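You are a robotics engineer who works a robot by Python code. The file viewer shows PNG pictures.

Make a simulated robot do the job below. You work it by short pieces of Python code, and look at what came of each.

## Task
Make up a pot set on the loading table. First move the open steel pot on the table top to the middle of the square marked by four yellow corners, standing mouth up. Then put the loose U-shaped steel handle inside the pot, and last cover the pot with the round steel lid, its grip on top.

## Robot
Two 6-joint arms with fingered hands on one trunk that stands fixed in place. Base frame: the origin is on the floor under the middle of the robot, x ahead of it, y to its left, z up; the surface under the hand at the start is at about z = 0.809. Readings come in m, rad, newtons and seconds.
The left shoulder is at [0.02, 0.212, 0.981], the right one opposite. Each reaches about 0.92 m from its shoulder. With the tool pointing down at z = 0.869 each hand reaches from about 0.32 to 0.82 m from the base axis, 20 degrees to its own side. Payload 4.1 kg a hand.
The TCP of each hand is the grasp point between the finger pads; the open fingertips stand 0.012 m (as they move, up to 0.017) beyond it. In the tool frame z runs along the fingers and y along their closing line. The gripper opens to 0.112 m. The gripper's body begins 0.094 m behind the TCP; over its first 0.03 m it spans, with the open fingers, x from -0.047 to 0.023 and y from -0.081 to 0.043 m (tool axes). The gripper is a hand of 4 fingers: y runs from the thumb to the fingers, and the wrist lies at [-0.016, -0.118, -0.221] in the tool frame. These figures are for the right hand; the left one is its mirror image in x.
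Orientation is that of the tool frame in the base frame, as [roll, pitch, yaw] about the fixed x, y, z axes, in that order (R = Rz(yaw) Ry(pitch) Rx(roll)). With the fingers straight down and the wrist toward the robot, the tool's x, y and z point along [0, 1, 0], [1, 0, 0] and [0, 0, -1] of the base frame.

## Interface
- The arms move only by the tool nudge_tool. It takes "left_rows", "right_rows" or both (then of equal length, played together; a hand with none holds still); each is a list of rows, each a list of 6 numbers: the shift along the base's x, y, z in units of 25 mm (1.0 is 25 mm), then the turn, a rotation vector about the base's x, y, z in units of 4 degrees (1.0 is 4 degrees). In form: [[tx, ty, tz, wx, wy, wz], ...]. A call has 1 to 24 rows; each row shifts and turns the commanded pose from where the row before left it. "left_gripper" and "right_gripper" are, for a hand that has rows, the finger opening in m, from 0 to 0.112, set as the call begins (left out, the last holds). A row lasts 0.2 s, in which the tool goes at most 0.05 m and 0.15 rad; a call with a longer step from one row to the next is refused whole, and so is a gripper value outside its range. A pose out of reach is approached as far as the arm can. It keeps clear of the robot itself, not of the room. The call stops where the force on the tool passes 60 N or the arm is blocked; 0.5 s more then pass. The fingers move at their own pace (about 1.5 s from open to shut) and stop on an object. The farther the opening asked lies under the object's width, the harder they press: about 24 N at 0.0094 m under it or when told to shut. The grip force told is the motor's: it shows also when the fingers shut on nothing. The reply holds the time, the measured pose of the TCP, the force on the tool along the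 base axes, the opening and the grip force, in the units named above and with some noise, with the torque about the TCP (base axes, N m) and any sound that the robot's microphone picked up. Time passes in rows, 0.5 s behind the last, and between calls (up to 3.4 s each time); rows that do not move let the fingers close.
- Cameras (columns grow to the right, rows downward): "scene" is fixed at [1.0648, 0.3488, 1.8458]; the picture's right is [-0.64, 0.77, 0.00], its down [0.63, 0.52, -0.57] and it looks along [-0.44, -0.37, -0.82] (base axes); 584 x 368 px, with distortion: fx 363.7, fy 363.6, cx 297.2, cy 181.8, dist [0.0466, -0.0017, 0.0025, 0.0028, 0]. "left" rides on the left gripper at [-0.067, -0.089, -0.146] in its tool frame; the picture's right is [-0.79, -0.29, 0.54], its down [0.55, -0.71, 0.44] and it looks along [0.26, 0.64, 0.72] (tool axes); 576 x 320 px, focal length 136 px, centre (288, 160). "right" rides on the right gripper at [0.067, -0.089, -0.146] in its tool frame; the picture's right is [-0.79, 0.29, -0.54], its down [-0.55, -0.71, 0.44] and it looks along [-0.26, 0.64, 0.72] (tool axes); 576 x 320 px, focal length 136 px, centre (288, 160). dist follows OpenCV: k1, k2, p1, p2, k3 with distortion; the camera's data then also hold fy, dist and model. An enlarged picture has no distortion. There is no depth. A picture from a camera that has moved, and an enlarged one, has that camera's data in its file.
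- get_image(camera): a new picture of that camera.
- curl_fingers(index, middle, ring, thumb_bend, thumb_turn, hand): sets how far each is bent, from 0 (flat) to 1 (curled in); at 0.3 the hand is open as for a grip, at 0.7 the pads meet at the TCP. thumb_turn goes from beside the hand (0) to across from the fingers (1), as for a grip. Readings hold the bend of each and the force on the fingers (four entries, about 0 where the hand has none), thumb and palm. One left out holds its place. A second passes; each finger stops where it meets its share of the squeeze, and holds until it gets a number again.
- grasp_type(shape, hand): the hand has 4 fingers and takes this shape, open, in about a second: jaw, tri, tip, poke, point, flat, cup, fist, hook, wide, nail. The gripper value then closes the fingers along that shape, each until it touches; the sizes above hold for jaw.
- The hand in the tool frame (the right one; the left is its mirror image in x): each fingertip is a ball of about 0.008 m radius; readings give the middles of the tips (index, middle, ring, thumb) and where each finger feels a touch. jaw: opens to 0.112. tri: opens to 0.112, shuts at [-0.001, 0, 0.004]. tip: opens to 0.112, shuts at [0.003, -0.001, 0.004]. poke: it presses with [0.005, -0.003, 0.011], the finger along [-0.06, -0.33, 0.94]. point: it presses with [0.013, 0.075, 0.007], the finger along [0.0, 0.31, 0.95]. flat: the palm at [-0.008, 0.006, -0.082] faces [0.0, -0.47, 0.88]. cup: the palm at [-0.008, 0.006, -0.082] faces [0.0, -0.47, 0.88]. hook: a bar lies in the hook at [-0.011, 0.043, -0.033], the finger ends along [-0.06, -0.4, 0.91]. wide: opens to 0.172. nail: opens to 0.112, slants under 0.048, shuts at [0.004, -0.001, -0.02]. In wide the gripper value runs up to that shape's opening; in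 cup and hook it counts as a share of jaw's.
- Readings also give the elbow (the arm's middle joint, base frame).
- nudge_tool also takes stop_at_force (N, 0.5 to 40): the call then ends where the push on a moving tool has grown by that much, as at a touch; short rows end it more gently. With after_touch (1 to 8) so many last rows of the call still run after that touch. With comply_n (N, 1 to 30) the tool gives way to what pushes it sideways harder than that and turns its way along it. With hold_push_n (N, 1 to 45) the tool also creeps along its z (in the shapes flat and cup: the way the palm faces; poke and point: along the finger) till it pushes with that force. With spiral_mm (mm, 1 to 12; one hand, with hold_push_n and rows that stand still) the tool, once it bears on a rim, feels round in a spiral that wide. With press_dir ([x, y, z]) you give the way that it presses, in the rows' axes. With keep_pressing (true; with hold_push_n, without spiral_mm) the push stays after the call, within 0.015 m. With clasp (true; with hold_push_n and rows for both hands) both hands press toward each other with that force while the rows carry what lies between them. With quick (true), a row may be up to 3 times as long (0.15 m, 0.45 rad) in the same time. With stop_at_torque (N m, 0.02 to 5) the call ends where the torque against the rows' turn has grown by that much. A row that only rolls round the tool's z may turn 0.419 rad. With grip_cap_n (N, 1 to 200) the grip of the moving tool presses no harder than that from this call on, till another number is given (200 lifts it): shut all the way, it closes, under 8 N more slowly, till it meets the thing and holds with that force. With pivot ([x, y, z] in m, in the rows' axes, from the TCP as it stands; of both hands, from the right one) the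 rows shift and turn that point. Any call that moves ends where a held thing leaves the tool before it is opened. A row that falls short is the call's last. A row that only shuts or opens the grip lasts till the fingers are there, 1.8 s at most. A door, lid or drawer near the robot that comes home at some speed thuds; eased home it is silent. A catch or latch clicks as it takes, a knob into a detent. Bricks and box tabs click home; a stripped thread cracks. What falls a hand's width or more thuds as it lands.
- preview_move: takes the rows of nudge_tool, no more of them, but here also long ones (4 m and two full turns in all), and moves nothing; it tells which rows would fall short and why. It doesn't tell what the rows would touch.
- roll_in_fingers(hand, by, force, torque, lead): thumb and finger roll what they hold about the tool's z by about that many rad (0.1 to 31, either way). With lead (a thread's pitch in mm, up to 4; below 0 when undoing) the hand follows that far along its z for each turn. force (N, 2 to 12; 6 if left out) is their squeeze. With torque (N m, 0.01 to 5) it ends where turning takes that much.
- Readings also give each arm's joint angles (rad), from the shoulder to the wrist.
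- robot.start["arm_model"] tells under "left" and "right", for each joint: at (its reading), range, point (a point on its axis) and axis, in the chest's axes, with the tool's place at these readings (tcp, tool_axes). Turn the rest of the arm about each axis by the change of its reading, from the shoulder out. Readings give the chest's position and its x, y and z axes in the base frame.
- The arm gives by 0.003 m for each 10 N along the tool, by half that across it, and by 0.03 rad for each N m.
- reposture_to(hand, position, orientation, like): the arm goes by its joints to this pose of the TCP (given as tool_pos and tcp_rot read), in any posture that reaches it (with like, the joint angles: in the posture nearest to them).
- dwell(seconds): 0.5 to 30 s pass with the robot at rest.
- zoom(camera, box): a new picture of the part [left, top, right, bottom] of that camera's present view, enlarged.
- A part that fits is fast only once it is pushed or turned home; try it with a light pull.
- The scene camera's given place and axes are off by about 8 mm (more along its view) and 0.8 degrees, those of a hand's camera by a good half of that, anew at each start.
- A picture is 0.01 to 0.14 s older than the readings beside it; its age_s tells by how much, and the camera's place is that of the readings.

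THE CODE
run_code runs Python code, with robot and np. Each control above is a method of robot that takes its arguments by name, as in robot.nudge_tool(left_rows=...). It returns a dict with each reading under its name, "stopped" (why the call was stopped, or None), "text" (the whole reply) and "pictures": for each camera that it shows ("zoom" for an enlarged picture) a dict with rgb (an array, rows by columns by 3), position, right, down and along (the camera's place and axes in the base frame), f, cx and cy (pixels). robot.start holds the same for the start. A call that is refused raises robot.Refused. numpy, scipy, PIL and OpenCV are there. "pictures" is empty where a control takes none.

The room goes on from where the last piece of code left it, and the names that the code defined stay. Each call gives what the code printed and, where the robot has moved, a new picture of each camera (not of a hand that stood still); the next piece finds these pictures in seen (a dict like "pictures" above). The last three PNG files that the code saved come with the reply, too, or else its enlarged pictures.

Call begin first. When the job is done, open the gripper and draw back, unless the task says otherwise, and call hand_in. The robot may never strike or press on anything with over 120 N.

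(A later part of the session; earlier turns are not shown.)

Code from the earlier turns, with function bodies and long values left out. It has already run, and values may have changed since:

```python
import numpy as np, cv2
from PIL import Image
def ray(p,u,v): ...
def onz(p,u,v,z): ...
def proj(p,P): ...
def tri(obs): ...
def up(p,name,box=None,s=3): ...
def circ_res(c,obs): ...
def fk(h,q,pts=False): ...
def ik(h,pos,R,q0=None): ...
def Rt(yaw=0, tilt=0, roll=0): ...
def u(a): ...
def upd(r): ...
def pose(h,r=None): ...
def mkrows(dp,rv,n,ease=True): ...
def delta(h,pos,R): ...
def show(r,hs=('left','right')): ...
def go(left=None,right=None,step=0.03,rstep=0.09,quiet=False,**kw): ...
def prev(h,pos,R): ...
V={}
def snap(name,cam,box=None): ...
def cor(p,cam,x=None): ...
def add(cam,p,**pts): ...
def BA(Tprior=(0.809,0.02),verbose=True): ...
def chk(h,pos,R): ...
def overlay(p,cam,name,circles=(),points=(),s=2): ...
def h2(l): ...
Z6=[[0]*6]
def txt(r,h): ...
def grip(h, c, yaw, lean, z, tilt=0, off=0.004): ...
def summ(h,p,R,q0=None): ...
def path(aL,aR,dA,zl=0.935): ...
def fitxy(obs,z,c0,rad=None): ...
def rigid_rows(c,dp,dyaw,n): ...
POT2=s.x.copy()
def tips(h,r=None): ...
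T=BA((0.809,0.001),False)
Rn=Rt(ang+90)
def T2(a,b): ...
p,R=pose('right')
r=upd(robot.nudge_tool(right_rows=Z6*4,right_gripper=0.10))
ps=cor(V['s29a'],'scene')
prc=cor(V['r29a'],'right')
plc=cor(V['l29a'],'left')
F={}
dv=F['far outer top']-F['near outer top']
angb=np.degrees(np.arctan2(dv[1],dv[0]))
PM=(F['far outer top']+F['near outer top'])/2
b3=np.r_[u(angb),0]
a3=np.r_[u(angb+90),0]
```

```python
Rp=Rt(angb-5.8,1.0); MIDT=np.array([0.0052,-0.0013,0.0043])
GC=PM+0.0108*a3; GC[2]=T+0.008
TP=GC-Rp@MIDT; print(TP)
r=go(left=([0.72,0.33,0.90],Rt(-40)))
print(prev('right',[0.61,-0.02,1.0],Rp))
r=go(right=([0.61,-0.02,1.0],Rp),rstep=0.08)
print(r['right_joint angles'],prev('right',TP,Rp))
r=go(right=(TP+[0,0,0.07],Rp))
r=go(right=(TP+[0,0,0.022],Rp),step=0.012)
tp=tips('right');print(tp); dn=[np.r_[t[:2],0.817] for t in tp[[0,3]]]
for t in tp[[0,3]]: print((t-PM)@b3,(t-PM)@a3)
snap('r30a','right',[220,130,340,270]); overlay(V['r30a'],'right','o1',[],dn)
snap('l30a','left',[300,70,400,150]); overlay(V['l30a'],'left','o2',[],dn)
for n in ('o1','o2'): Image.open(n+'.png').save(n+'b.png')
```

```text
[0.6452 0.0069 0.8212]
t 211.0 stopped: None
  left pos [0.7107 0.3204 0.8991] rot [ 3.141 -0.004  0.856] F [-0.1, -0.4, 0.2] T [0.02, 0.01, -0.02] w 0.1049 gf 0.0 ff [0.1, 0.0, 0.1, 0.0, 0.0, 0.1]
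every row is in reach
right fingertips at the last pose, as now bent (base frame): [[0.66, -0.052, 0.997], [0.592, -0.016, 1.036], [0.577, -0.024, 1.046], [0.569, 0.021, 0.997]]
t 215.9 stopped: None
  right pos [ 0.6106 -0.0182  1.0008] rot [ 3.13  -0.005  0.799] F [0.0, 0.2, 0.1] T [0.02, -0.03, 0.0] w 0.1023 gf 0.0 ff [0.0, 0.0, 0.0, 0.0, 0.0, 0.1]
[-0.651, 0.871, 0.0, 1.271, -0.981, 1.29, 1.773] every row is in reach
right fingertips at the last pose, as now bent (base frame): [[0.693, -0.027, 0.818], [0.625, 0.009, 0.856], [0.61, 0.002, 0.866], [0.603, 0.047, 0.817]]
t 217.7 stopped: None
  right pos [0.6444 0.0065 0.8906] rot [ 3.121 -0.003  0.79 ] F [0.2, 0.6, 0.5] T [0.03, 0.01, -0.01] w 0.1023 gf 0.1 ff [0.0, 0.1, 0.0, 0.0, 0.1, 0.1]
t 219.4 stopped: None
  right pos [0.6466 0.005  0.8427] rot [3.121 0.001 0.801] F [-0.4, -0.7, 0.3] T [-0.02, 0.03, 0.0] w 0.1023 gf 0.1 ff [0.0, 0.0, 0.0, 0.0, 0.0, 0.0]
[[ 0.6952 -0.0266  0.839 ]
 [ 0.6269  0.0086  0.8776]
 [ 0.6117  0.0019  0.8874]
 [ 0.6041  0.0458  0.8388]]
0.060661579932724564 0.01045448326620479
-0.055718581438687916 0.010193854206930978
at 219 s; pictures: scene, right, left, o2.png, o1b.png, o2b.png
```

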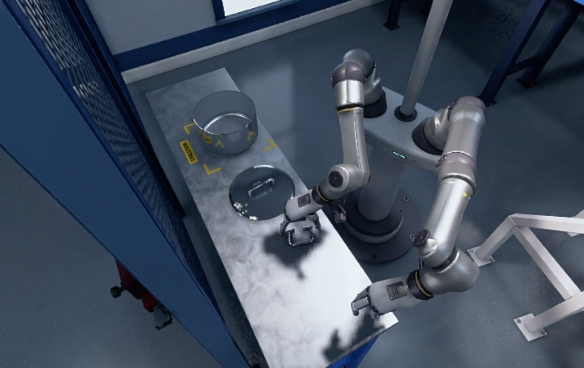

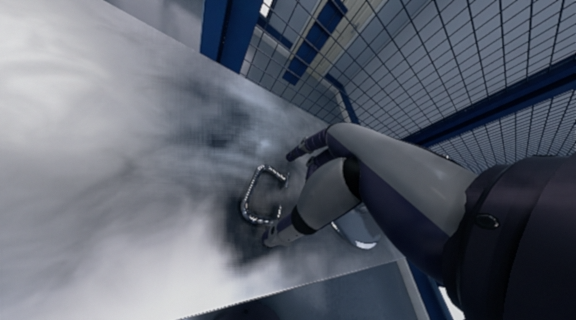

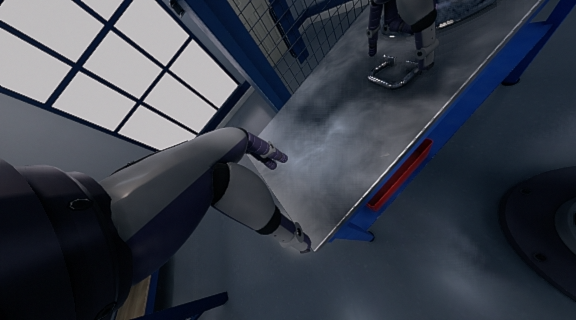

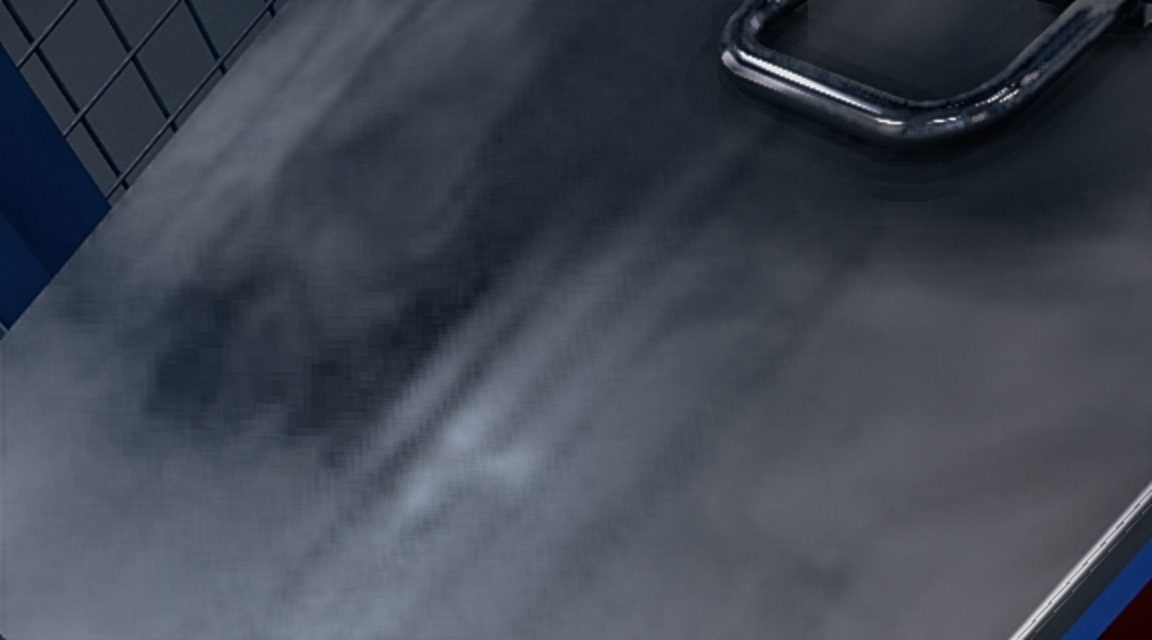

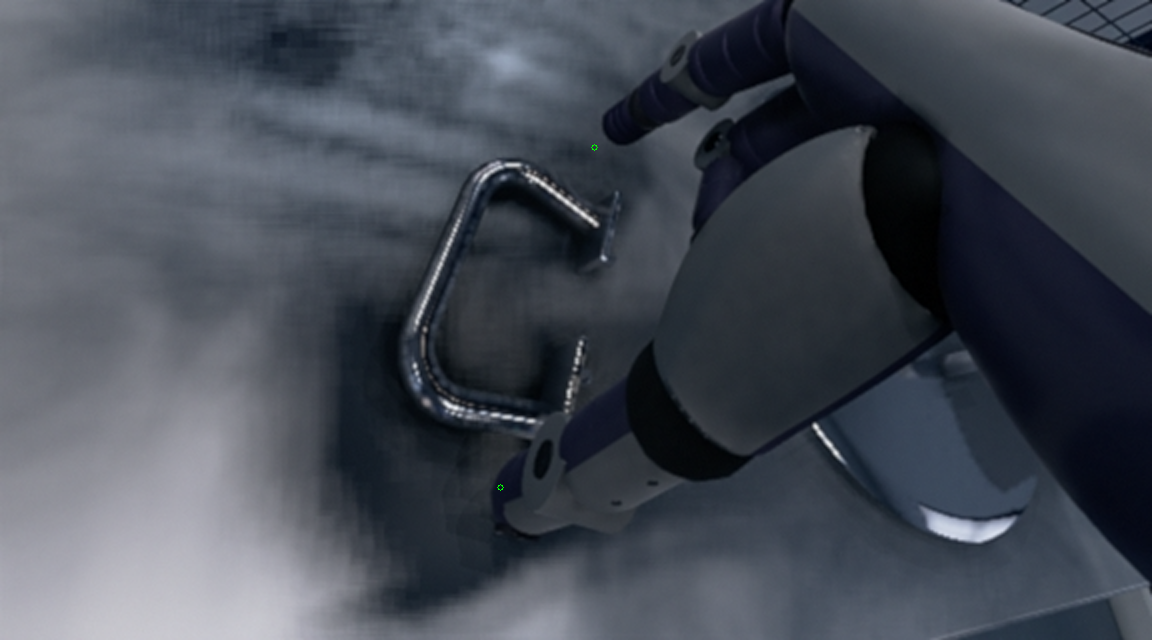

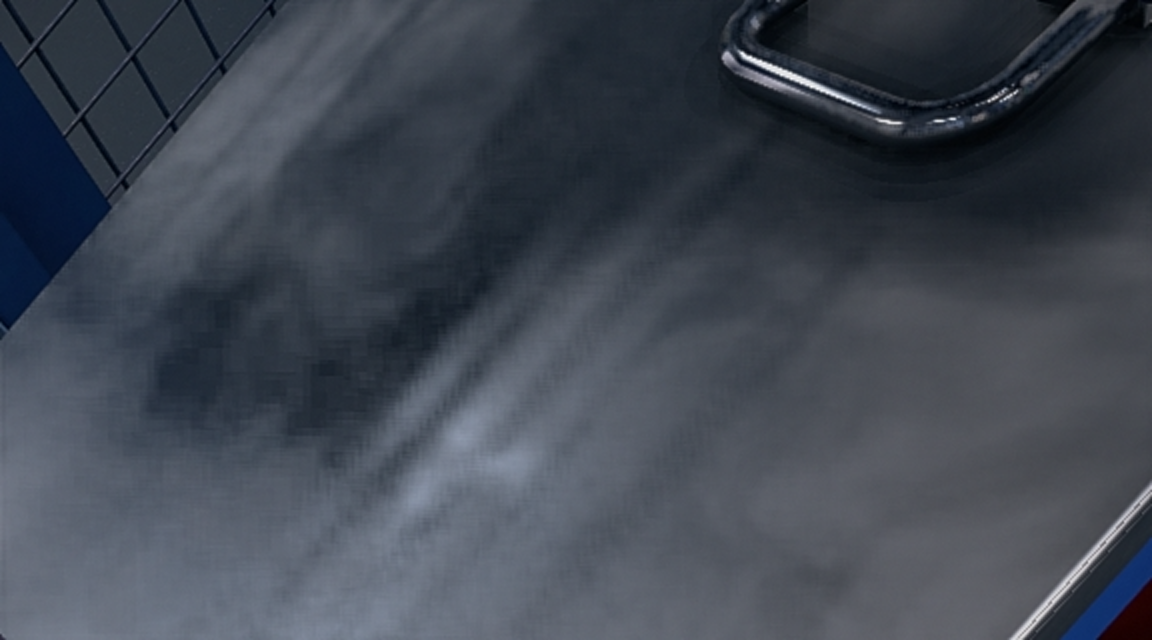

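```python
r=go(right=(TP+[0,0,-0.004],Rp),step=0.002,stop_at_force=3); txt(r,'right')
r=upd(robot.nudge_tool(right_rows=Z6*12,right_gripper=0.0,grip_cap_n=7,hold_push_n=5)); txt(r,'right')
tp=tips('right')
for t in tp[[0,3]]: print((t-PM)@b3,(t-PM)@a3,t[2]-T)
snap('r31a','right',[220,130,340,270]); snap('l31a','left',[355,30,445,100])
```

```text
t 223.1 stopped: stopped in row 16 (right hand): the force on the tool changed by as much as was asked; the commanded pose now lies on the row's line, as far along as the tool got
  right pos [0.6457 0.0072 0.8217] rot [ 3.128 -0.002  0.801] F [-0.9, 0.3, 3.8] T [0.17, 0.14, -0.02] w 0.0985 gf 5.2 ff [0.2, 0.0, 0.1, 0.0, 3.0, 0.0]
clock: 223.1
right_tool_pos: [0.6457, 0.0072, 0.8217]
right_tcp_rot: [3.128, -0.002, 0.801]
right_wrist_force: [-0.9, 0.3, 3.8]
right_torque: [0.17, 0.14, -0.02]
right_grip_width: 0.0985
right_finger_force: 5.2
right_shape: tip
right_bend: [0.38, 0.94, 0.96, 0.36, 0.98]
right_finger forces: [0.2, 0.0, 0.1, 0.0, 3.0, 0.0]
right_fingertips: [[0.0111, 0.0504, 0.006], [-0.0105, -0.0176, -0.0401], [-0.0275, -0.0233, -0.0505], [-0.0003, -0.0539, 0.0041]]
right_touch: [-, -, -, [0.0034, -0.0598, 0.0121]]
right_joint angles: [-0.553, 1.154, 0.0, 1.312, -1.155, 1.072, 2.04]
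right_elbow: [0.3208, -0.078, 1.1533]
right joints allow a turn about the tool's z of: [0.524, -1.222]
stopped in row 16 (right hand): the force on the tool changed by as much as was asked; the commanded pose now lies on the row's line, as far along as the tool got
clock: 226.0
right_tool_pos: [0.645, 0.009, 0.8217]
right_tcp_rot: [3.131, 0.003, 0.794]
right_wrist_force: [-0.9, 1.0, 3.6]
right_mean force: [-1.18, 1.19, 4.69]
right_torque: [0.17, 0.12, -0.04]
right_grip_width: 0.0818
right_finger_force: 7.0
right_shape: tip
right_bend: [0.43, 1.0, 1.0, 0.42, 0.99]
right_finger forces: [3.9, 0.0, 0.0, 0.0, 7.8, 0.0]
right_fingertips: [[0.01, 0.0442, 0.0059], [-0.0108, -0.0203, -0.0547], [-0.0284, -0.0243, -0.0631], [0.0002, -0.0489, 0.0035]]
right_touch: [[0.0098, 0.0386, 0.0076], -, -, [0.0021, -0.0482, 0.009]]
right_joint angles: [-0.555, 1.159, 0.0, 1.299, -1.14, 1.082, 2.032]
right_elbow: [0.3217, -0.0741, 1.1508]
right joints allow a turn about the tool's z of: [0.524, -1.222]
0.044276604785085695 0.012367718075403704 0.007340392998871903
-0.04935722797527876 0.012186552081437239 0.008783494342065934
at 226 s; pictures: scene, right, r31a.png, l31a.png
```

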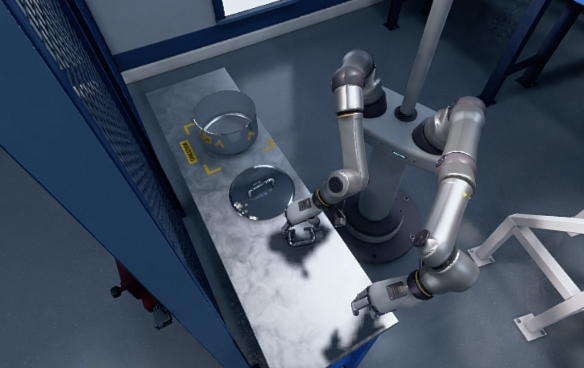

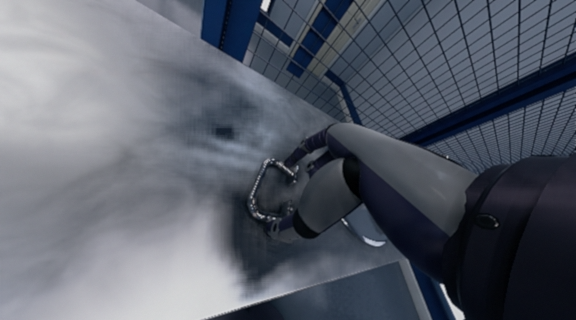

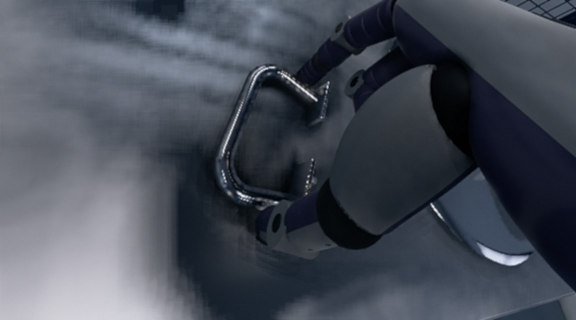

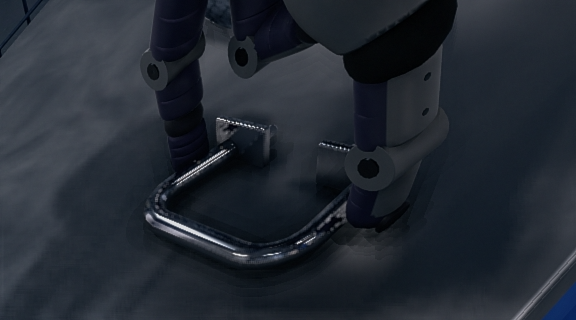

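```python
r=upd(robot.nudge_tool(right_rows=[[0,0,0.05,0,0,0]]*9+Z6*3)); txt(r,'right')
snap('r32a','right',[220,130,340,270]); snap('l32a','left',[355,25,445,95])
```

```text
clock: 228.4
right_tool_pos: [0.6452, 0.0086, 0.8312]
right_tcp_rot: [3.128, 0.006, 0.793]
right_wrist_force: [-1.4, 1.0, 0.9]
right_torque: [0.01, 0.01, 0.02]
right_grip_width: 0.0471
right_finger_force: 4.8
right_shape: tip
right_bend: [0.53, 0.98, 1.0, 0.53, 1.0]
right_finger forces: [0.1, 0.0, 0.1, 0.0, 1.1, 0.1]
right_fingertips: [[0.0092, 0.0312, 0.0049], [-0.0102, -0.02, -0.0482], [-0.0276, -0.0237, -0.0584], [-0.0003, -0.033, 0.003]]
right_touch: [-, -, -, [0.0011, -0.0329, 0.011]]
right_joint angles: [-0.56, 1.148, 0.0, 1.292, -1.133, 1.094, 2.016]
right_elbow: [0.3201, -0.0753, 1.1567]
right joints allow a turn about the tool's z of: [0.349, -1.222]
stopped in row 10 (right hand): the held thing left the tool; the commanded pose is now the measured one
at 229 s; pictures: scene, right, r32a.png, l32a.png
```

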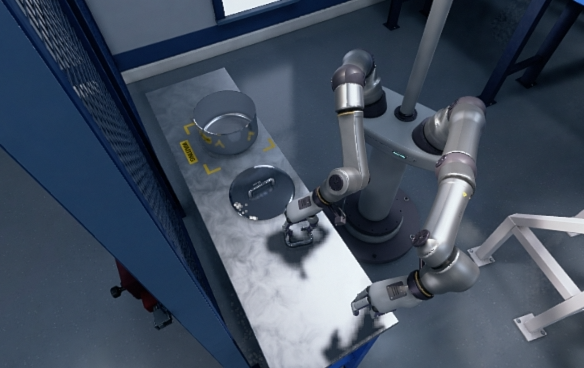

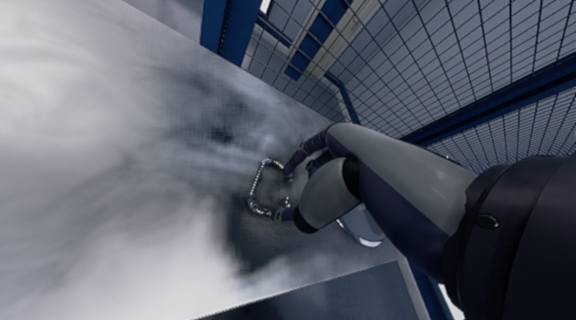

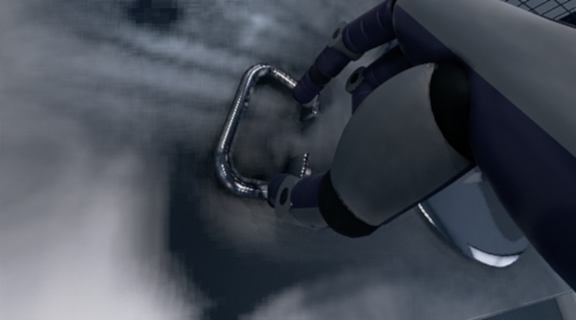

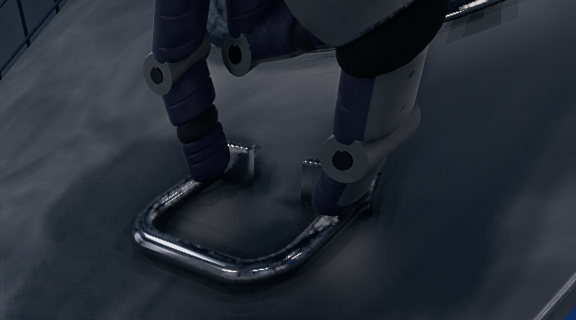

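```python
p,R=pose('right')
r=go(right=(p+[0,0,0.05],Rp),step=0.015)
r=go(right=([0.60,-0.03,1.01],Rp))
r=go(right=([0.59,-0.06,1.01],Rt(50)),rstep=0.08,right_gripper=0.024,grip_cap_n=200); print(r['right_fingertips'],r['right_joint angles'])
r=go(left=([0.66,0.22,0.90],Rt(-35)))
r=go(right=([0.62,-0.03,0.90],Rt(50)))
snap('s33a','scene',[275,215,327,259]); snap('r33a','right',[225,140,315,215]); snap('l33a','left',[310,90,390,150])
```

```text
t 232.7 stopped: None
  right pos [0.6448 0.0065 0.8815] rot [ 3.127 -0.007  0.793] F [-0.5, -0.1, 0.2] T [0.01, -0.02, -0.04] w 0.0 gf 0.0 ff [0.1, 0.1, 0.0, 0.0, 0.0, 0.0]
t 234.8 stopped: None
  right pos [ 0.6012 -0.0288  1.0084] rot [3.126 0.    0.792] F [-0.1, -0.3, -0.5] T [0.0, -0.01, -0.01] w 0.0 gf 7.1 ff [0.1, 0.0, 0.1, 0.1, 0.0, 0.0]
t 239.8 stopped: None
  right pos [ 0.5906 -0.058   1.0112] rot [3.137 0.006 2.444] F [0.5, -0.4, 0.0] T [-0.02, -0.01, 0.01] w 0.026 gf 0.0 ff [0.1, 0.0, 0.1, 0.0, 0.0, 0.1]
[[0.0085, 0.0191, 0.0042], [-0.0103, -0.0146, -0.0345], [-0.0266, -0.0206, -0.0453], [-0.0002, -0.0197, 0.0034]] [-0.382, 0.613, 0.0, 1.319, 0.003, 0.773, -0.571]
t 241.7 stopped: None
  left pos [0.6588 0.223  0.9008] rot [-3.141 -0.003  0.965] F [-0.5, 0.3, 0.2] T [0.03, 0.01, -0.01] w 0.1049 gf 0.0 ff [0.1, 0.0, 0.0, 0.0, 0.0, 0.0]
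t 243.3 stopped: None
  right pos [ 0.6191 -0.0307  0.9   ] rot [ 3.14  -0.004  2.442] F [-0.2, 0.5, 0.2] T [0.0, -0.01, 0.0] w 0.026 gf 0.1 ff [0.0, 0.0, 0.0, 0.0, 0.0, 0.1]
at 243 s; pictures: scene, right, left, s33a.png, r33a.png, l33a.png
```

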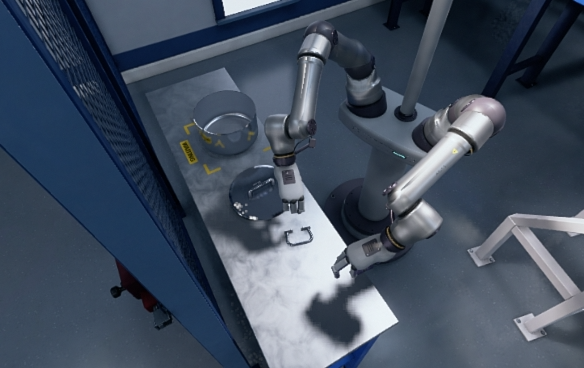

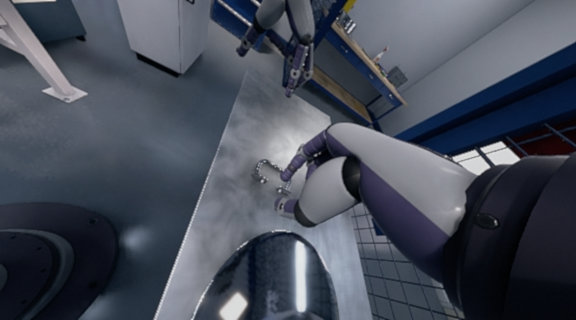

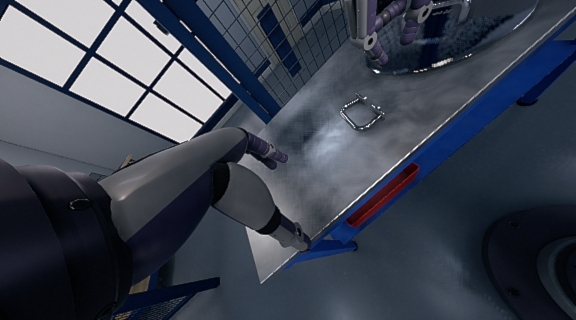

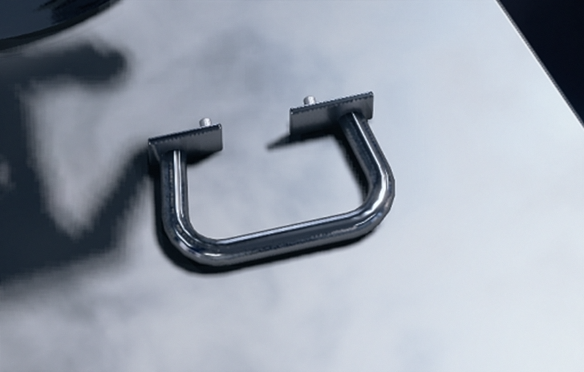

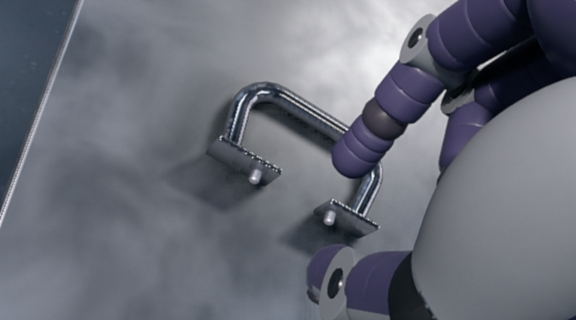

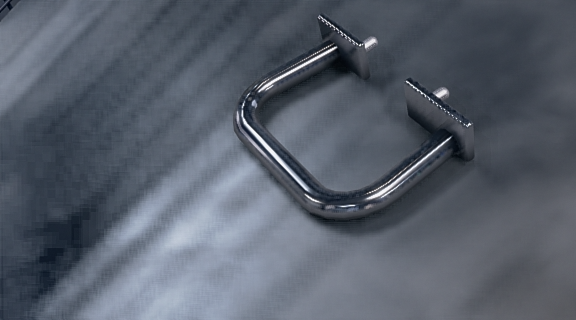

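```python
ps=cor(V['s33a'],'scene');prc=cor(V['r33a'],'right');plc=cor(V['l33a'],'left')
F={}
for n,a,b,c in (('far outer top',(148.5,140),(379,227),(319,16)),('far inner top',(221,126),(331,199),(362,46)),('near inner top',(291,110),(282,171),(407,80)),('near outer top',(372.5,94),(220,136),(472,125)),
                ('far stud',(204,121),(328,222),(374,41)),('near stud',(308,99),(254,180),(445,91)),
                ('far leg root',(173,157),None,(337,47)),('near leg root',(351,118),None,(450,138)),('near outer bottom',(372,117),(207,153),(473,158))):
    X,e=tri([(pp,*q) for pp,q in ((ps,a),(prc,b),(plc,c)) if q]); F[n]=X; print(n,X,e)
dv=F['far outer top']-F['near outer top']; angb=np.degrees(np.arctan2(dv[1],dv[0])); PM=(F['far outer top']+F['near outer top'])/2
print(angb,np.linalg.norm(dv),PM)
b3=np.r_[u(angb),0];a3=np.r_[u(angb+90),0]
for n in F: print(n,np.round([(F[n]-PM)@b3,(F[n]-PM)@a3,F[n][2]-T],4))
```

```text
far outer top [ 0.6797 -0.0269  0.8271] [array([-1. , -0.3]), array([-0.9, -0.7]), array([-0.2, -0.2])]
far inner top [ 0.6579 -0.0101  0.8271] [array([-0.6, -1.5]), array([-1. , -0.2]), array([-1.9,  0.8])]
near inner top [0.6367 0.0061 0.8273] [array([-0.6, -0.6]), array([-1.2, -0.3]), array([-1.5,  0. ])]
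near outer top [0.6117 0.0251 0.8271] [array([-0.5, -1.9]), array([-1.6,  0. ]), array([-4. ,  1.2])]
far stud [ 0.6576 -0.0188  0.8204] [array([-0.8, -1.6]), array([-0.6, -0.4]), array([-1.5,  1.2])]
near stud [0.6259 0.0056 0.8207] [array([-0.6, -1.8]), array([-1. , -0.2]), array([-2.7,  1.3])]
far leg root [ 0.6735 -0.0207  0.8149] [array([-0.8, -4.2]), array([-3. ,  3.7])]
near leg root [0.6194 0.0212 0.8151] [array([-0.4, -2.4]), array([-2.3,  2.3])]
near outer bottom [0.612  0.0245 0.8095] [array([-2.7, -2.7]), array([-1.9, -1.2]), array([-3.4,  2.3])]
-37.382664301950825 0.08560618849021231 [ 0.6457 -0.0009  0.8271]
far outer top [0.0428 0.     0.0182]
far inner top [0.0152 0.0001 0.0182]
near inner top [-0.0115  0.0001  0.0184]
near outer top [-0.0428  0.      0.0182]
far stud [ 0.0203 -0.007   0.0115]
near stud [-0.0197 -0.0068  0.0118]
far leg root [0.0341 0.0011 0.006 ]
near leg root [-0.0344  0.0016  0.0062]
near outer bottom [-0.0423 -0.0002  0.0006]
at 243 s; pictures: none, as the robot has not moved
```

```python
Rq=Rt(angb+90)
TQ=PM+0.0293*b3+0.0005*a3; TQ[2]=T+0.0125
print(TQ,prev('right',TQ,Rq))
r=go(right=(TQ+[0,0,0.05],Rq),step=0.015,right_gripper=0.024)
r=go(right=(TQ+[0,0,0.020],Rq),step=0.008)
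r=go(right=(TQ+[0,0,0.018],Rq),step=0.008)
def loc(t): return np.round([(t-PM)@b3,(t-PM)@a3,t[2]-T],4)
tp=tips('right'); print(loc(tp[0]),loc(tp[3])); dn=[np.r_[t[:2],0.817] for t in tp[[0,3]]]
snap('r34a','right',[235,150,325,235]); overlay(V['r34a'],'right','o1',[],dn+[tp[0],tp[3],F['far stud'],F['far inner top']])
snap('l34a','left',[325,70,395,130]); overlay(V['l34a'],'left','o2',[],dn+[tp[0],tp[3],F['far stud'],F['far inner top']])
for n in ('o1','o2'): Image.open(n+'.png').save(n+'b.png')
```

```text
[ 0.6693 -0.0183  0.8214] every row is in reach
right fingertips at the last pose, as now bent (base frame): [[0.675, 0.001, 0.818], [0.669, -0.037, 0.857], [0.679, -0.052, 0.867], [0.658, -0.035, 0.819]]
t 245.2 stopped: None
  right pos [ 0.6684 -0.0167  0.8706] rot [-3.137 -0.002  2.488] F [1.0, 0.2, 0.6] T [-0.04, 0.01, 0.01] w 0.026 gf 0.1 ff [0.1, 0.1, 0.0, 0.0, 0.1, 0.1]
t 246.9 stopped: None
  right pos [ 0.6711 -0.0206  0.8417] rot [3.137 0.    2.489] F [0.4, 0.2, -0.3] T [-0.01, -0.01, -0.02] w 0.026 gf 0.0 ff [0.0, 0.0, 0.0, 0.0, 0.1, 0.0]
t 247.6 stopped: None
  right pos [ 0.6688 -0.0172  0.8398] rot [3.138 0.    2.489] F [0.6, 0.5, -0.5] T [0.01, -0.01, 0.03] w 0.026 gf 0.1 ff [0.0, 0.0, 0.0, 0.1, 0.1, 0.0]
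[0.0197 0.0202 0.0268] [ 0.0284 -0.0186  0.0274]
at 248 s; pictures: scene, right, o2.png, o1b.png, o2b.png
```

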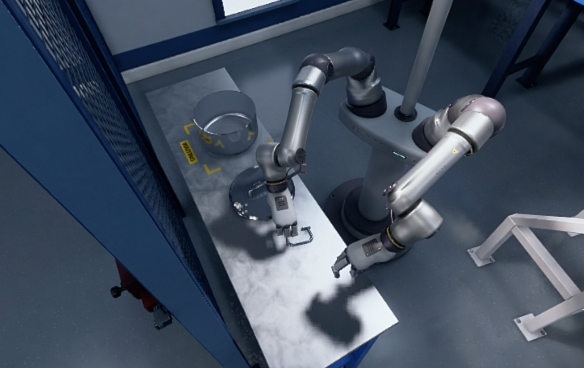

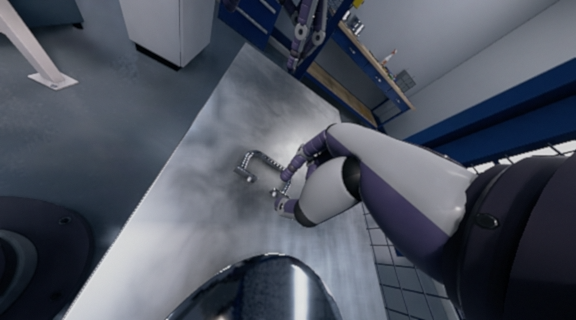

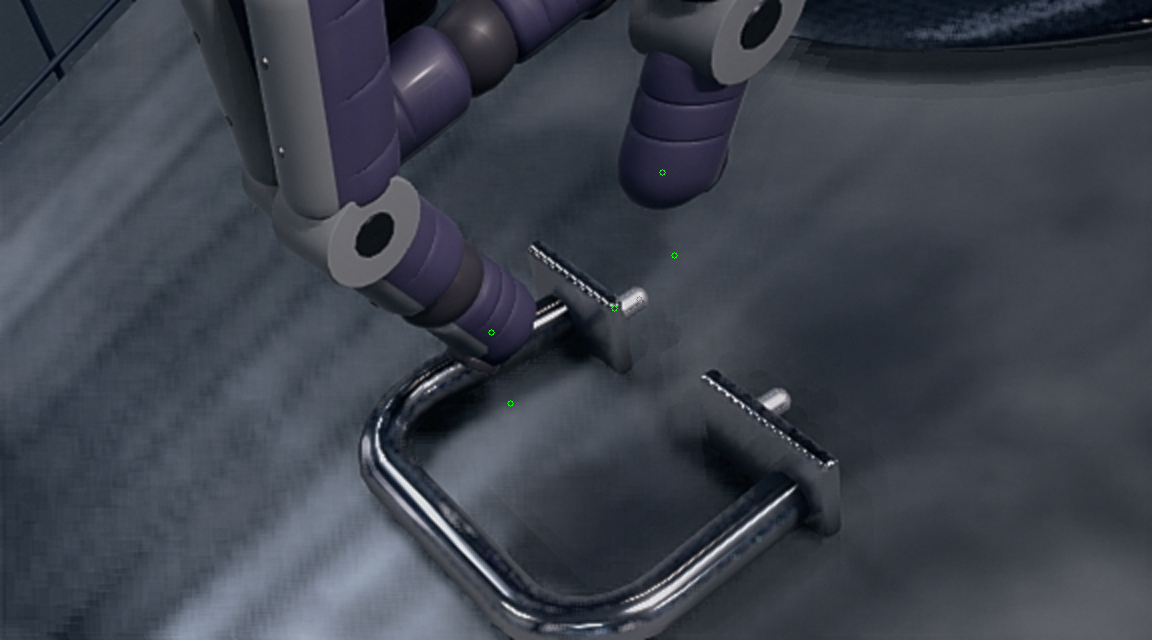

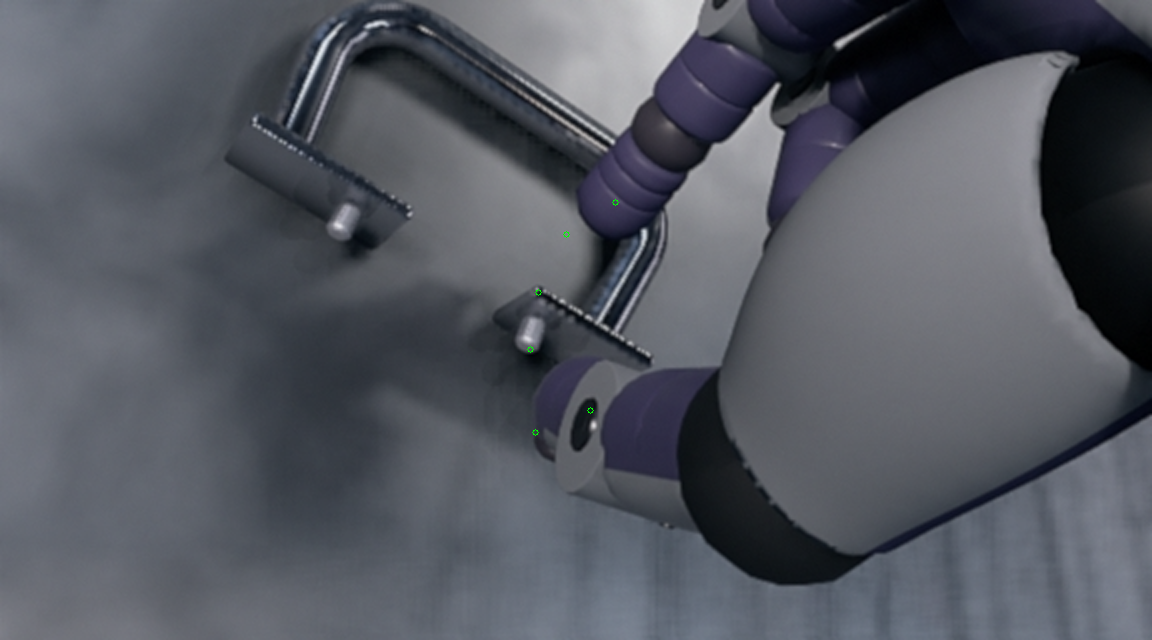

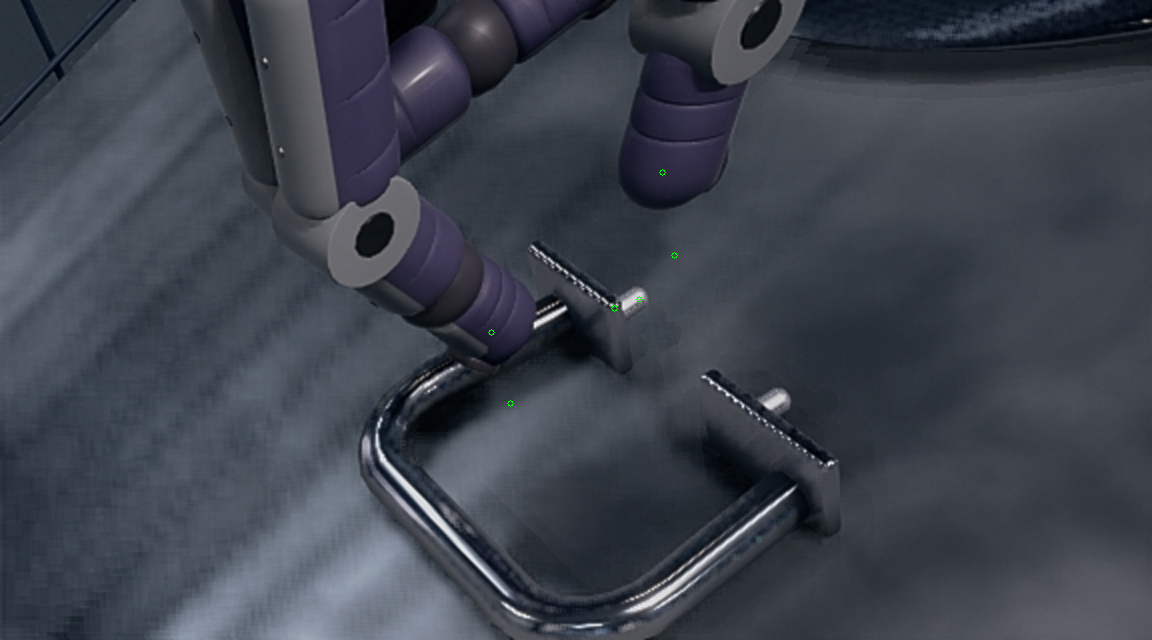

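```python
TQ2=TQ+0.0008*b3
r=go(right=(TQ2+[0,0,-0.004],Rq),step=0.0015,stop_at_force=2.5)
tp=tips('right'); print(loc(tp[0]),loc(tp[3]))
r=upd(robot.nudge_tool(right_rows=Z6*2)); tp=tips('right'); print(loc(tp[0]),loc(tp[3]),r['right_finger forces'])
r=upd(robot.nudge_tool(right_rows=Z6*8,right_gripper=0.0,grip_cap_n=16)); txt(r,'right')
tp=tips('right'); print(loc(tp[0]),loc(tp[3]))
snap('r35a','right',[235,150,325,235]);snap('l35a','left',[325,75,395,135]); snap('s35a','scene',[270,210,322,254])
```

```text
t 251.2 stopped: stopped in row 16 (right hand): the force on the tool changed by as much as was asked; the commanded pose now lies on the row's line, as far along as the tool got
  right pos [ 0.6701 -0.019   0.8219] rot [-3.136 -0.003  2.488] F [-0.1, -0.9, 0.1] T [0.01, 0.0, -0.01] w 0.026 gf 0.1 ff [0.1, 0.0, 0.0, 0.0, 0.4, 0.0]
[0.0219 0.0195 0.0087] [ 0.0305 -0.0193  0.0097]
[0.0215 0.0197 0.0075] [ 0.0298 -0.0202  0.0109] [0.4, 0.0, 0.1, 0.0, 0.6, 0.1]
clock: 254.2
right_tool_pos: [0.6699, -0.0188, 0.8224]
right_tcp_rot: [-3.137, -0.002, 2.486]
right_wrist_force: [0.0, 1.1, 1.5]
right_mean force: [-0.39, -0.27, 2.11]
right_torque: [-0.03, 0.01, -0.04]
right_grip_width: 0.0
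right_finger_force: 15.6
right_shape: tip
right_bend: [0.71, 0.92, 1.0, 0.7, 1.0]
right_finger forces: [14.6, 0.1, 0.0, 0.1, 15.8, 0.1]
right_fingertips: [[0.0058, 0.0024, 0.0039], [-0.0111, -0.0146, -0.0364], [-0.0273, -0.0242, -0.0575], [-0.0008, -0.0102, 0.0047]]
right_touch: [[0.0046, -0.0018, 0.004], -, -, [0.0024, -0.0063, 0.005]]
right_joint angles: [-0.281, 1.065, 0.0, 1.049, 0.11, 0.625, -0.778]
right_elbow: [0.3499, -0.1724, 1.1529]
right joints allow a turn about the tool's z of: [0.175, -0.349]
[0.0243 0.0029 0.0096] [ 0.0308 -0.0098  0.0088]
at 254 s; pictures: scene, right, r35a.png, l35a.png, s35a.png
```

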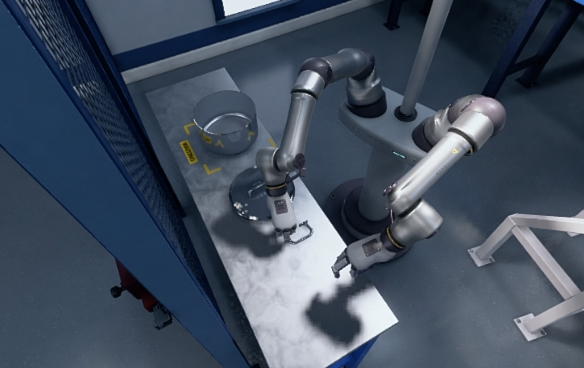

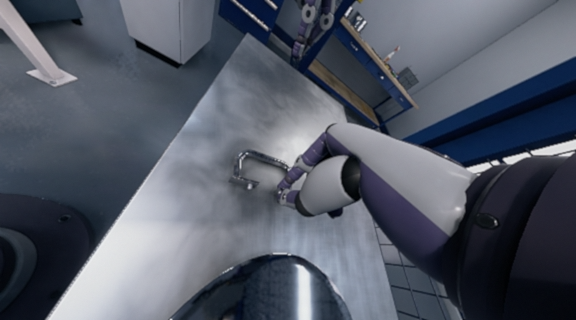

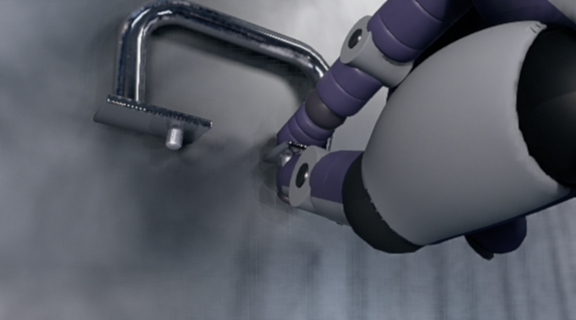

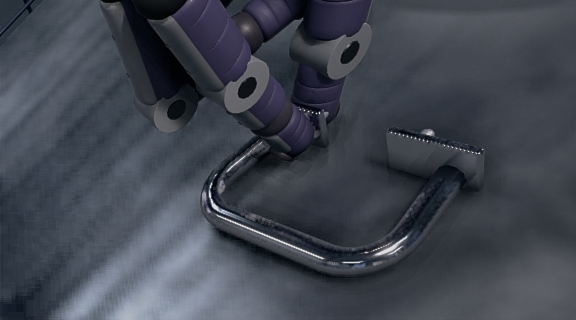

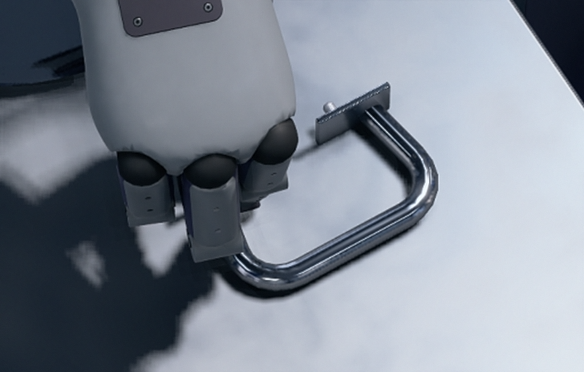

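```python
r=upd(robot.nudge_tool(right_rows=Z6*2+[[0,0,0.08,0,0,0]]*10+Z6*3,grip_cap_n=20)); txt(r,'right')
snap('r36a','right',[225,140,325,235]);snap('l36a','left',[325,65,395,130]); snap('s36a','scene',[270,210,322,254])
```

```text
clock: 257.4
right_tool_pos: [0.6707, -0.0188, 0.8412]
right_tcp_rot: [-3.137, -0.001, 2.489]
right_wrist_force: [1.3, 0.5, -0.6]
right_mean force: [0.26, 0.22, -0.94]
right_torque: [-0.06, 0.0, -0.01]
right_grip_width: 0.0
right_finger_force: 19.7
right_shape: tip
right_bend: [0.71, 0.94, 1.0, 0.7, 1.0]
right_finger forces: [21.3, 0.1, 0.0, 0.0, 18.4, 0.1]
right_fingertips: [[0.0058, 0.0024, 0.0039], [-0.0107, -0.0152, -0.0423], [-0.0268, -0.0245, -0.0628], [-0.0011, -0.009, 0.0036]]
right_touch: [[0.0041, 0.0001, 0.0044], -, -, [0.0011, -0.0039, 0.0049]]
right_joint angles: [-0.293, 1.044, 0.0, 1.031, 0.096, 0.661, -0.757]
right_elbow: [0.344, -0.1731, 1.1618]
right joints allow a turn about the tool's z of: [0.175, -0.349]
at 257 s; pictures: scene, right, r36a.png, l36a.png, s36a.png
```

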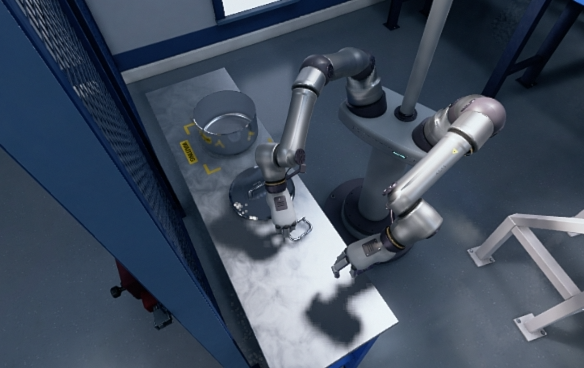

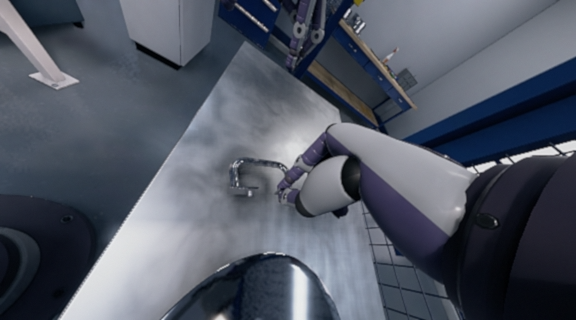

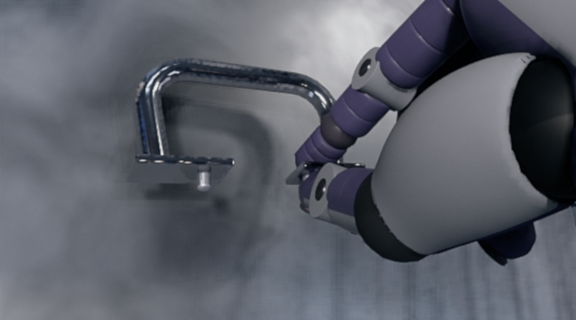

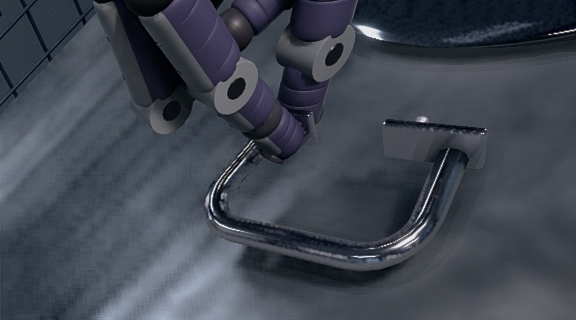

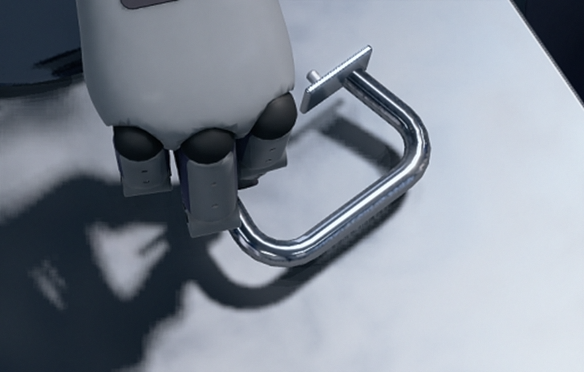

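```python
r=upd(robot.nudge_tool(right_rows=[[0,0,0.1,0,0,0]]*8+Z6*3)); show(r,['right'])
snap('r37a','right',[225,140,325,235])
r=upd(robot.dwell(seconds=5)); txt(r,'right')
snap('r37b','right',[225,140,325,235]);snap('l37a','left',[325,55,400,125])
```

```text
t 259.7 stopped: None
  right pos [ 0.6697 -0.0189  0.8607] rot [-3.137 -0.001  2.489] F [-1.0, -0.9, -0.2] T [-0.04, -0.01, -0.01] w 0.0 gf 20.0 ff [22.4, 0.0, 0.0, 0.0, 19.8, 0.0]
clock: 264.7
right_tool_pos: [0.6696, -0.0189, 0.8605]
right_tcp_rot: [-3.137, -0.001, 2.489]
right_wrist_force: [-0.2, 0.1, 0.6]
right_mean force: [-0.01, 0.04, -0.69]
right_torque: [0.01, -0.02, -0.04]
right_grip_width: 0.0
right_finger_force: 20.5
right_shape: tip
right_bend: [0.71, 1.0, 1.0, 0.7, 1.0]
right_finger forces: [24.7, 0.0, 0.0, 0.0, 21.1, 0.0]
right_fingertips: [[0.0058, 0.0024, 0.0039], [-0.0108, -0.0191, -0.0521], [-0.0268, -0.0245, -0.0628], [-0.0002, -0.0087, 0.0034]]
right_touch: [[0.0033, -0.0001, 0.0036], -, -, [0.003, -0.0046, 0.0034]]
right_joint angles: [-0.304, 1.019, 0.0, 1.016, 0.086, 0.698, -0.735]
right_elbow: [0.3427, -0.1711, 1.1702]
at 265 s; pictures: scene, right, r37a.png, r37b.png, l37a.png
```

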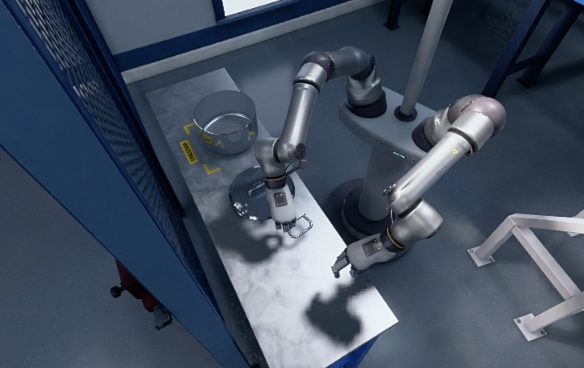

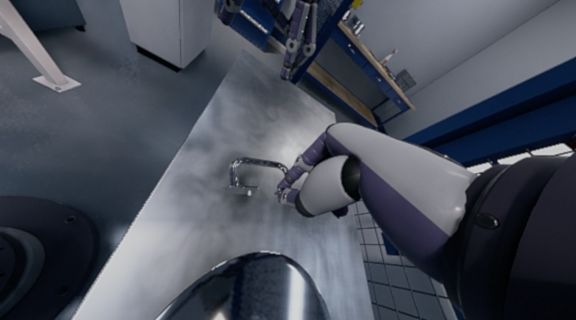

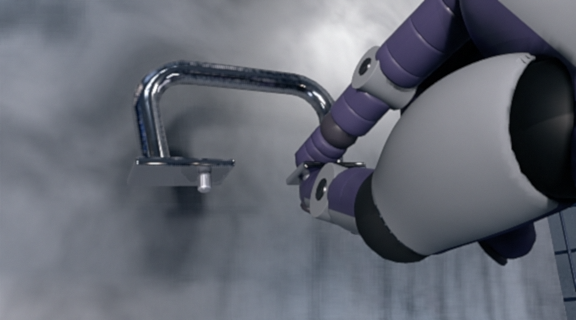

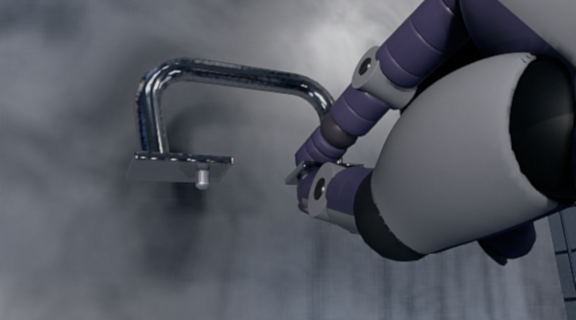

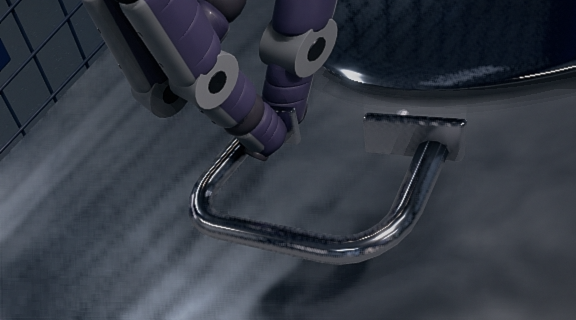

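```python
Rd=Rt(22); TD=np.r_[POT2[:2],0]+Rd@np.array([-0.015,0.02,0])
print(TD,chk('right',[TD[0],TD[1],0.99],Rd),chk('right',[TD[0],TD[1],0.825],Rd))
r=go(right=([0.64,-0.05,0.985],Rq),step=0.012)
if not r['stopped']:
    print(prev('right',[TD[0],TD[1],0.99],Rd))
    r=go(right=([TD[0],TD[1],0.99],Rd),step=0.022)
snap('r38a','right',[200,110,360,260]); snap('s38a','scene',[170,60,290,180])
```

```text
[ 0.5146 -0.4706  0.    ] (array([ 0.37,  0.35,  0.  ,  1.34,  0.19,  0.87, -0.95]), np.float64(0.0)) (array([ 0.5 ,  0.55,  0.  ,  1.53,  0.42,  0.54, -1.29]), np.float64(0.0))
t 268.0 stopped: None
  right pos [ 0.642  -0.0496  0.9843] rot [-3.139  0.     2.489] F [0.6, 0.6, -0.1] T [-0.03, -0.04, -0.02] w 0.0 gf 20.3 ff [24.6, 0.2, 0.0, 0.1, 21.2, 0.1]
every row is in reach
right fingertips at the last pose, as now bent (base frame): [[0.513, -0.464, 0.988], [0.5, -0.488, 1.044], [0.5, -0.505, 1.055], [0.505, -0.474, 0.989]]
t 273.0 stopped: None
  right pos [ 0.5118 -0.4704  0.992 ] rot [-3.138  0.007  1.962] F [0.1, 1.2, -0.9] T [-0.03, -0.02, -0.01] w 0.0 gf 20.1 ff [25.5, 0.0, 0.1, 0.1, 22.7, 0.0]
at 273 s; pictures: scene, right, r38a.png, s38a.png
```

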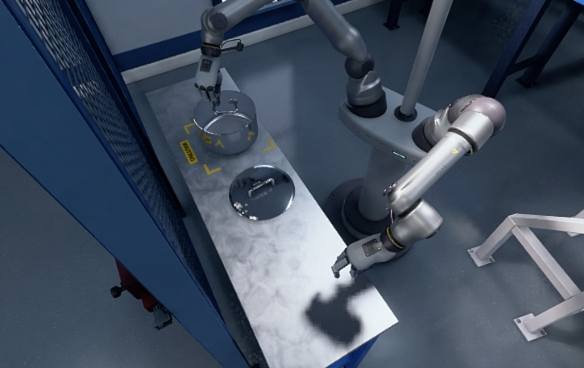

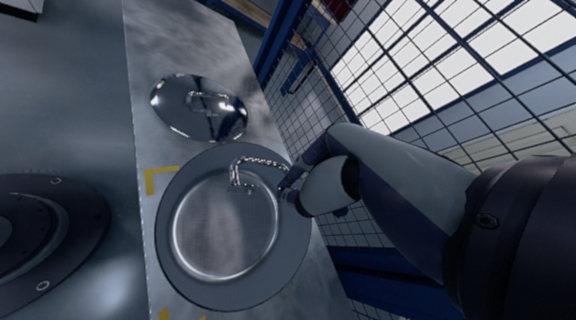

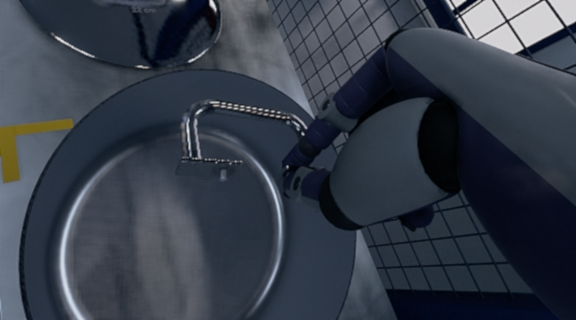

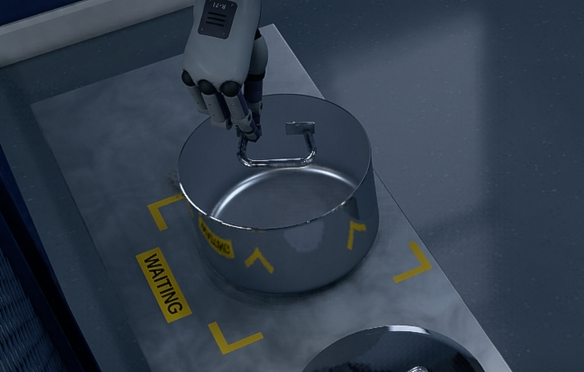

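```python
snap('r38b','right',[145,135,320,318]); snap('r38lid','right',[140,60,260,150])
r=go(right=([TD[0],TD[1],0.86],Rd),step=0.012,stop_at_force=3)
if not r['stopped']:
    r=go(right=([TD[0],TD[1],0.822],Rd),step=0.002,stop_at_force=3)
txt(r,'right')
snap('r39a','right',[200,110,360,260]); snap('s39a','scene',[170,60,290,180])
```

```text
t 278.9 stopped: None
  right pos [ 0.517  -0.4701  0.8606] rot [3.136 0.    1.953] F [0.5, -0.5, -2.2] T [-0.06, -0.01, 0.01] w 0.0 gf 19.5 ff [25.5, 0.0, 0.0, 0.0, 22.7, 0.1]
t 283.6 stopped: stopped in row 21 (right hand): the force on the tool changed by as much as was asked; the commanded pose now lies on the row's line, as far along as the tool got
  right pos [ 0.5145 -0.4708  0.8279] rot [ 3.134 -0.002  1.953] F [0.1, -0.5, 1.3] T [0.06, -0.04, -0.01] w 0.0 gf 19.4 ff [26.9, 0.1, 0.0, 0.0, 23.3, 0.1]
clock: 283.6
right_tool_pos: [0.5145, -0.4708, 0.8279]
right_tcp_rot: [3.134, -0.002, 1.953]
right_wrist_force: [0.1, -0.5, 1.3]
right_torque: [0.06, -0.04, -0.01]
right_grip_width: 0.0
right_finger_force: 19.4
right_shape: tip
right_bend: [0.72, 1.0, 1.0, 0.69, 1.0]
right_finger forces: [26.9, 0.1, 0.0, 0.0, 23.3, 0.1]
right_fingertips: [[0.0058, 0.0024, 0.0039], [-0.0108, -0.02, -0.0528], [-0.0268, -0.0245, -0.0628], [0.0001, -0.0099, 0.0032]]
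right_touch: [[0.0041, -0.001, 0.0045], -, -, [0.0017, -0.005, 0.0026]]
right_joint angles: [0.497, 0.543, 0.0, 1.531, 0.431, 0.546, -1.3]
right_elbow: [0.2183, -0.4162, 1.2255]
right joints allow a turn about the tool's z of: [0.175, -1.396]
stopped in row 21 (right hand): the force on the tool changed by as much as was asked; the commanded pose now lies on the row's line, as far along as the tool got
at 284 s; pictures: scene, right, r38lid.png, r39a.png, s39a.png
```

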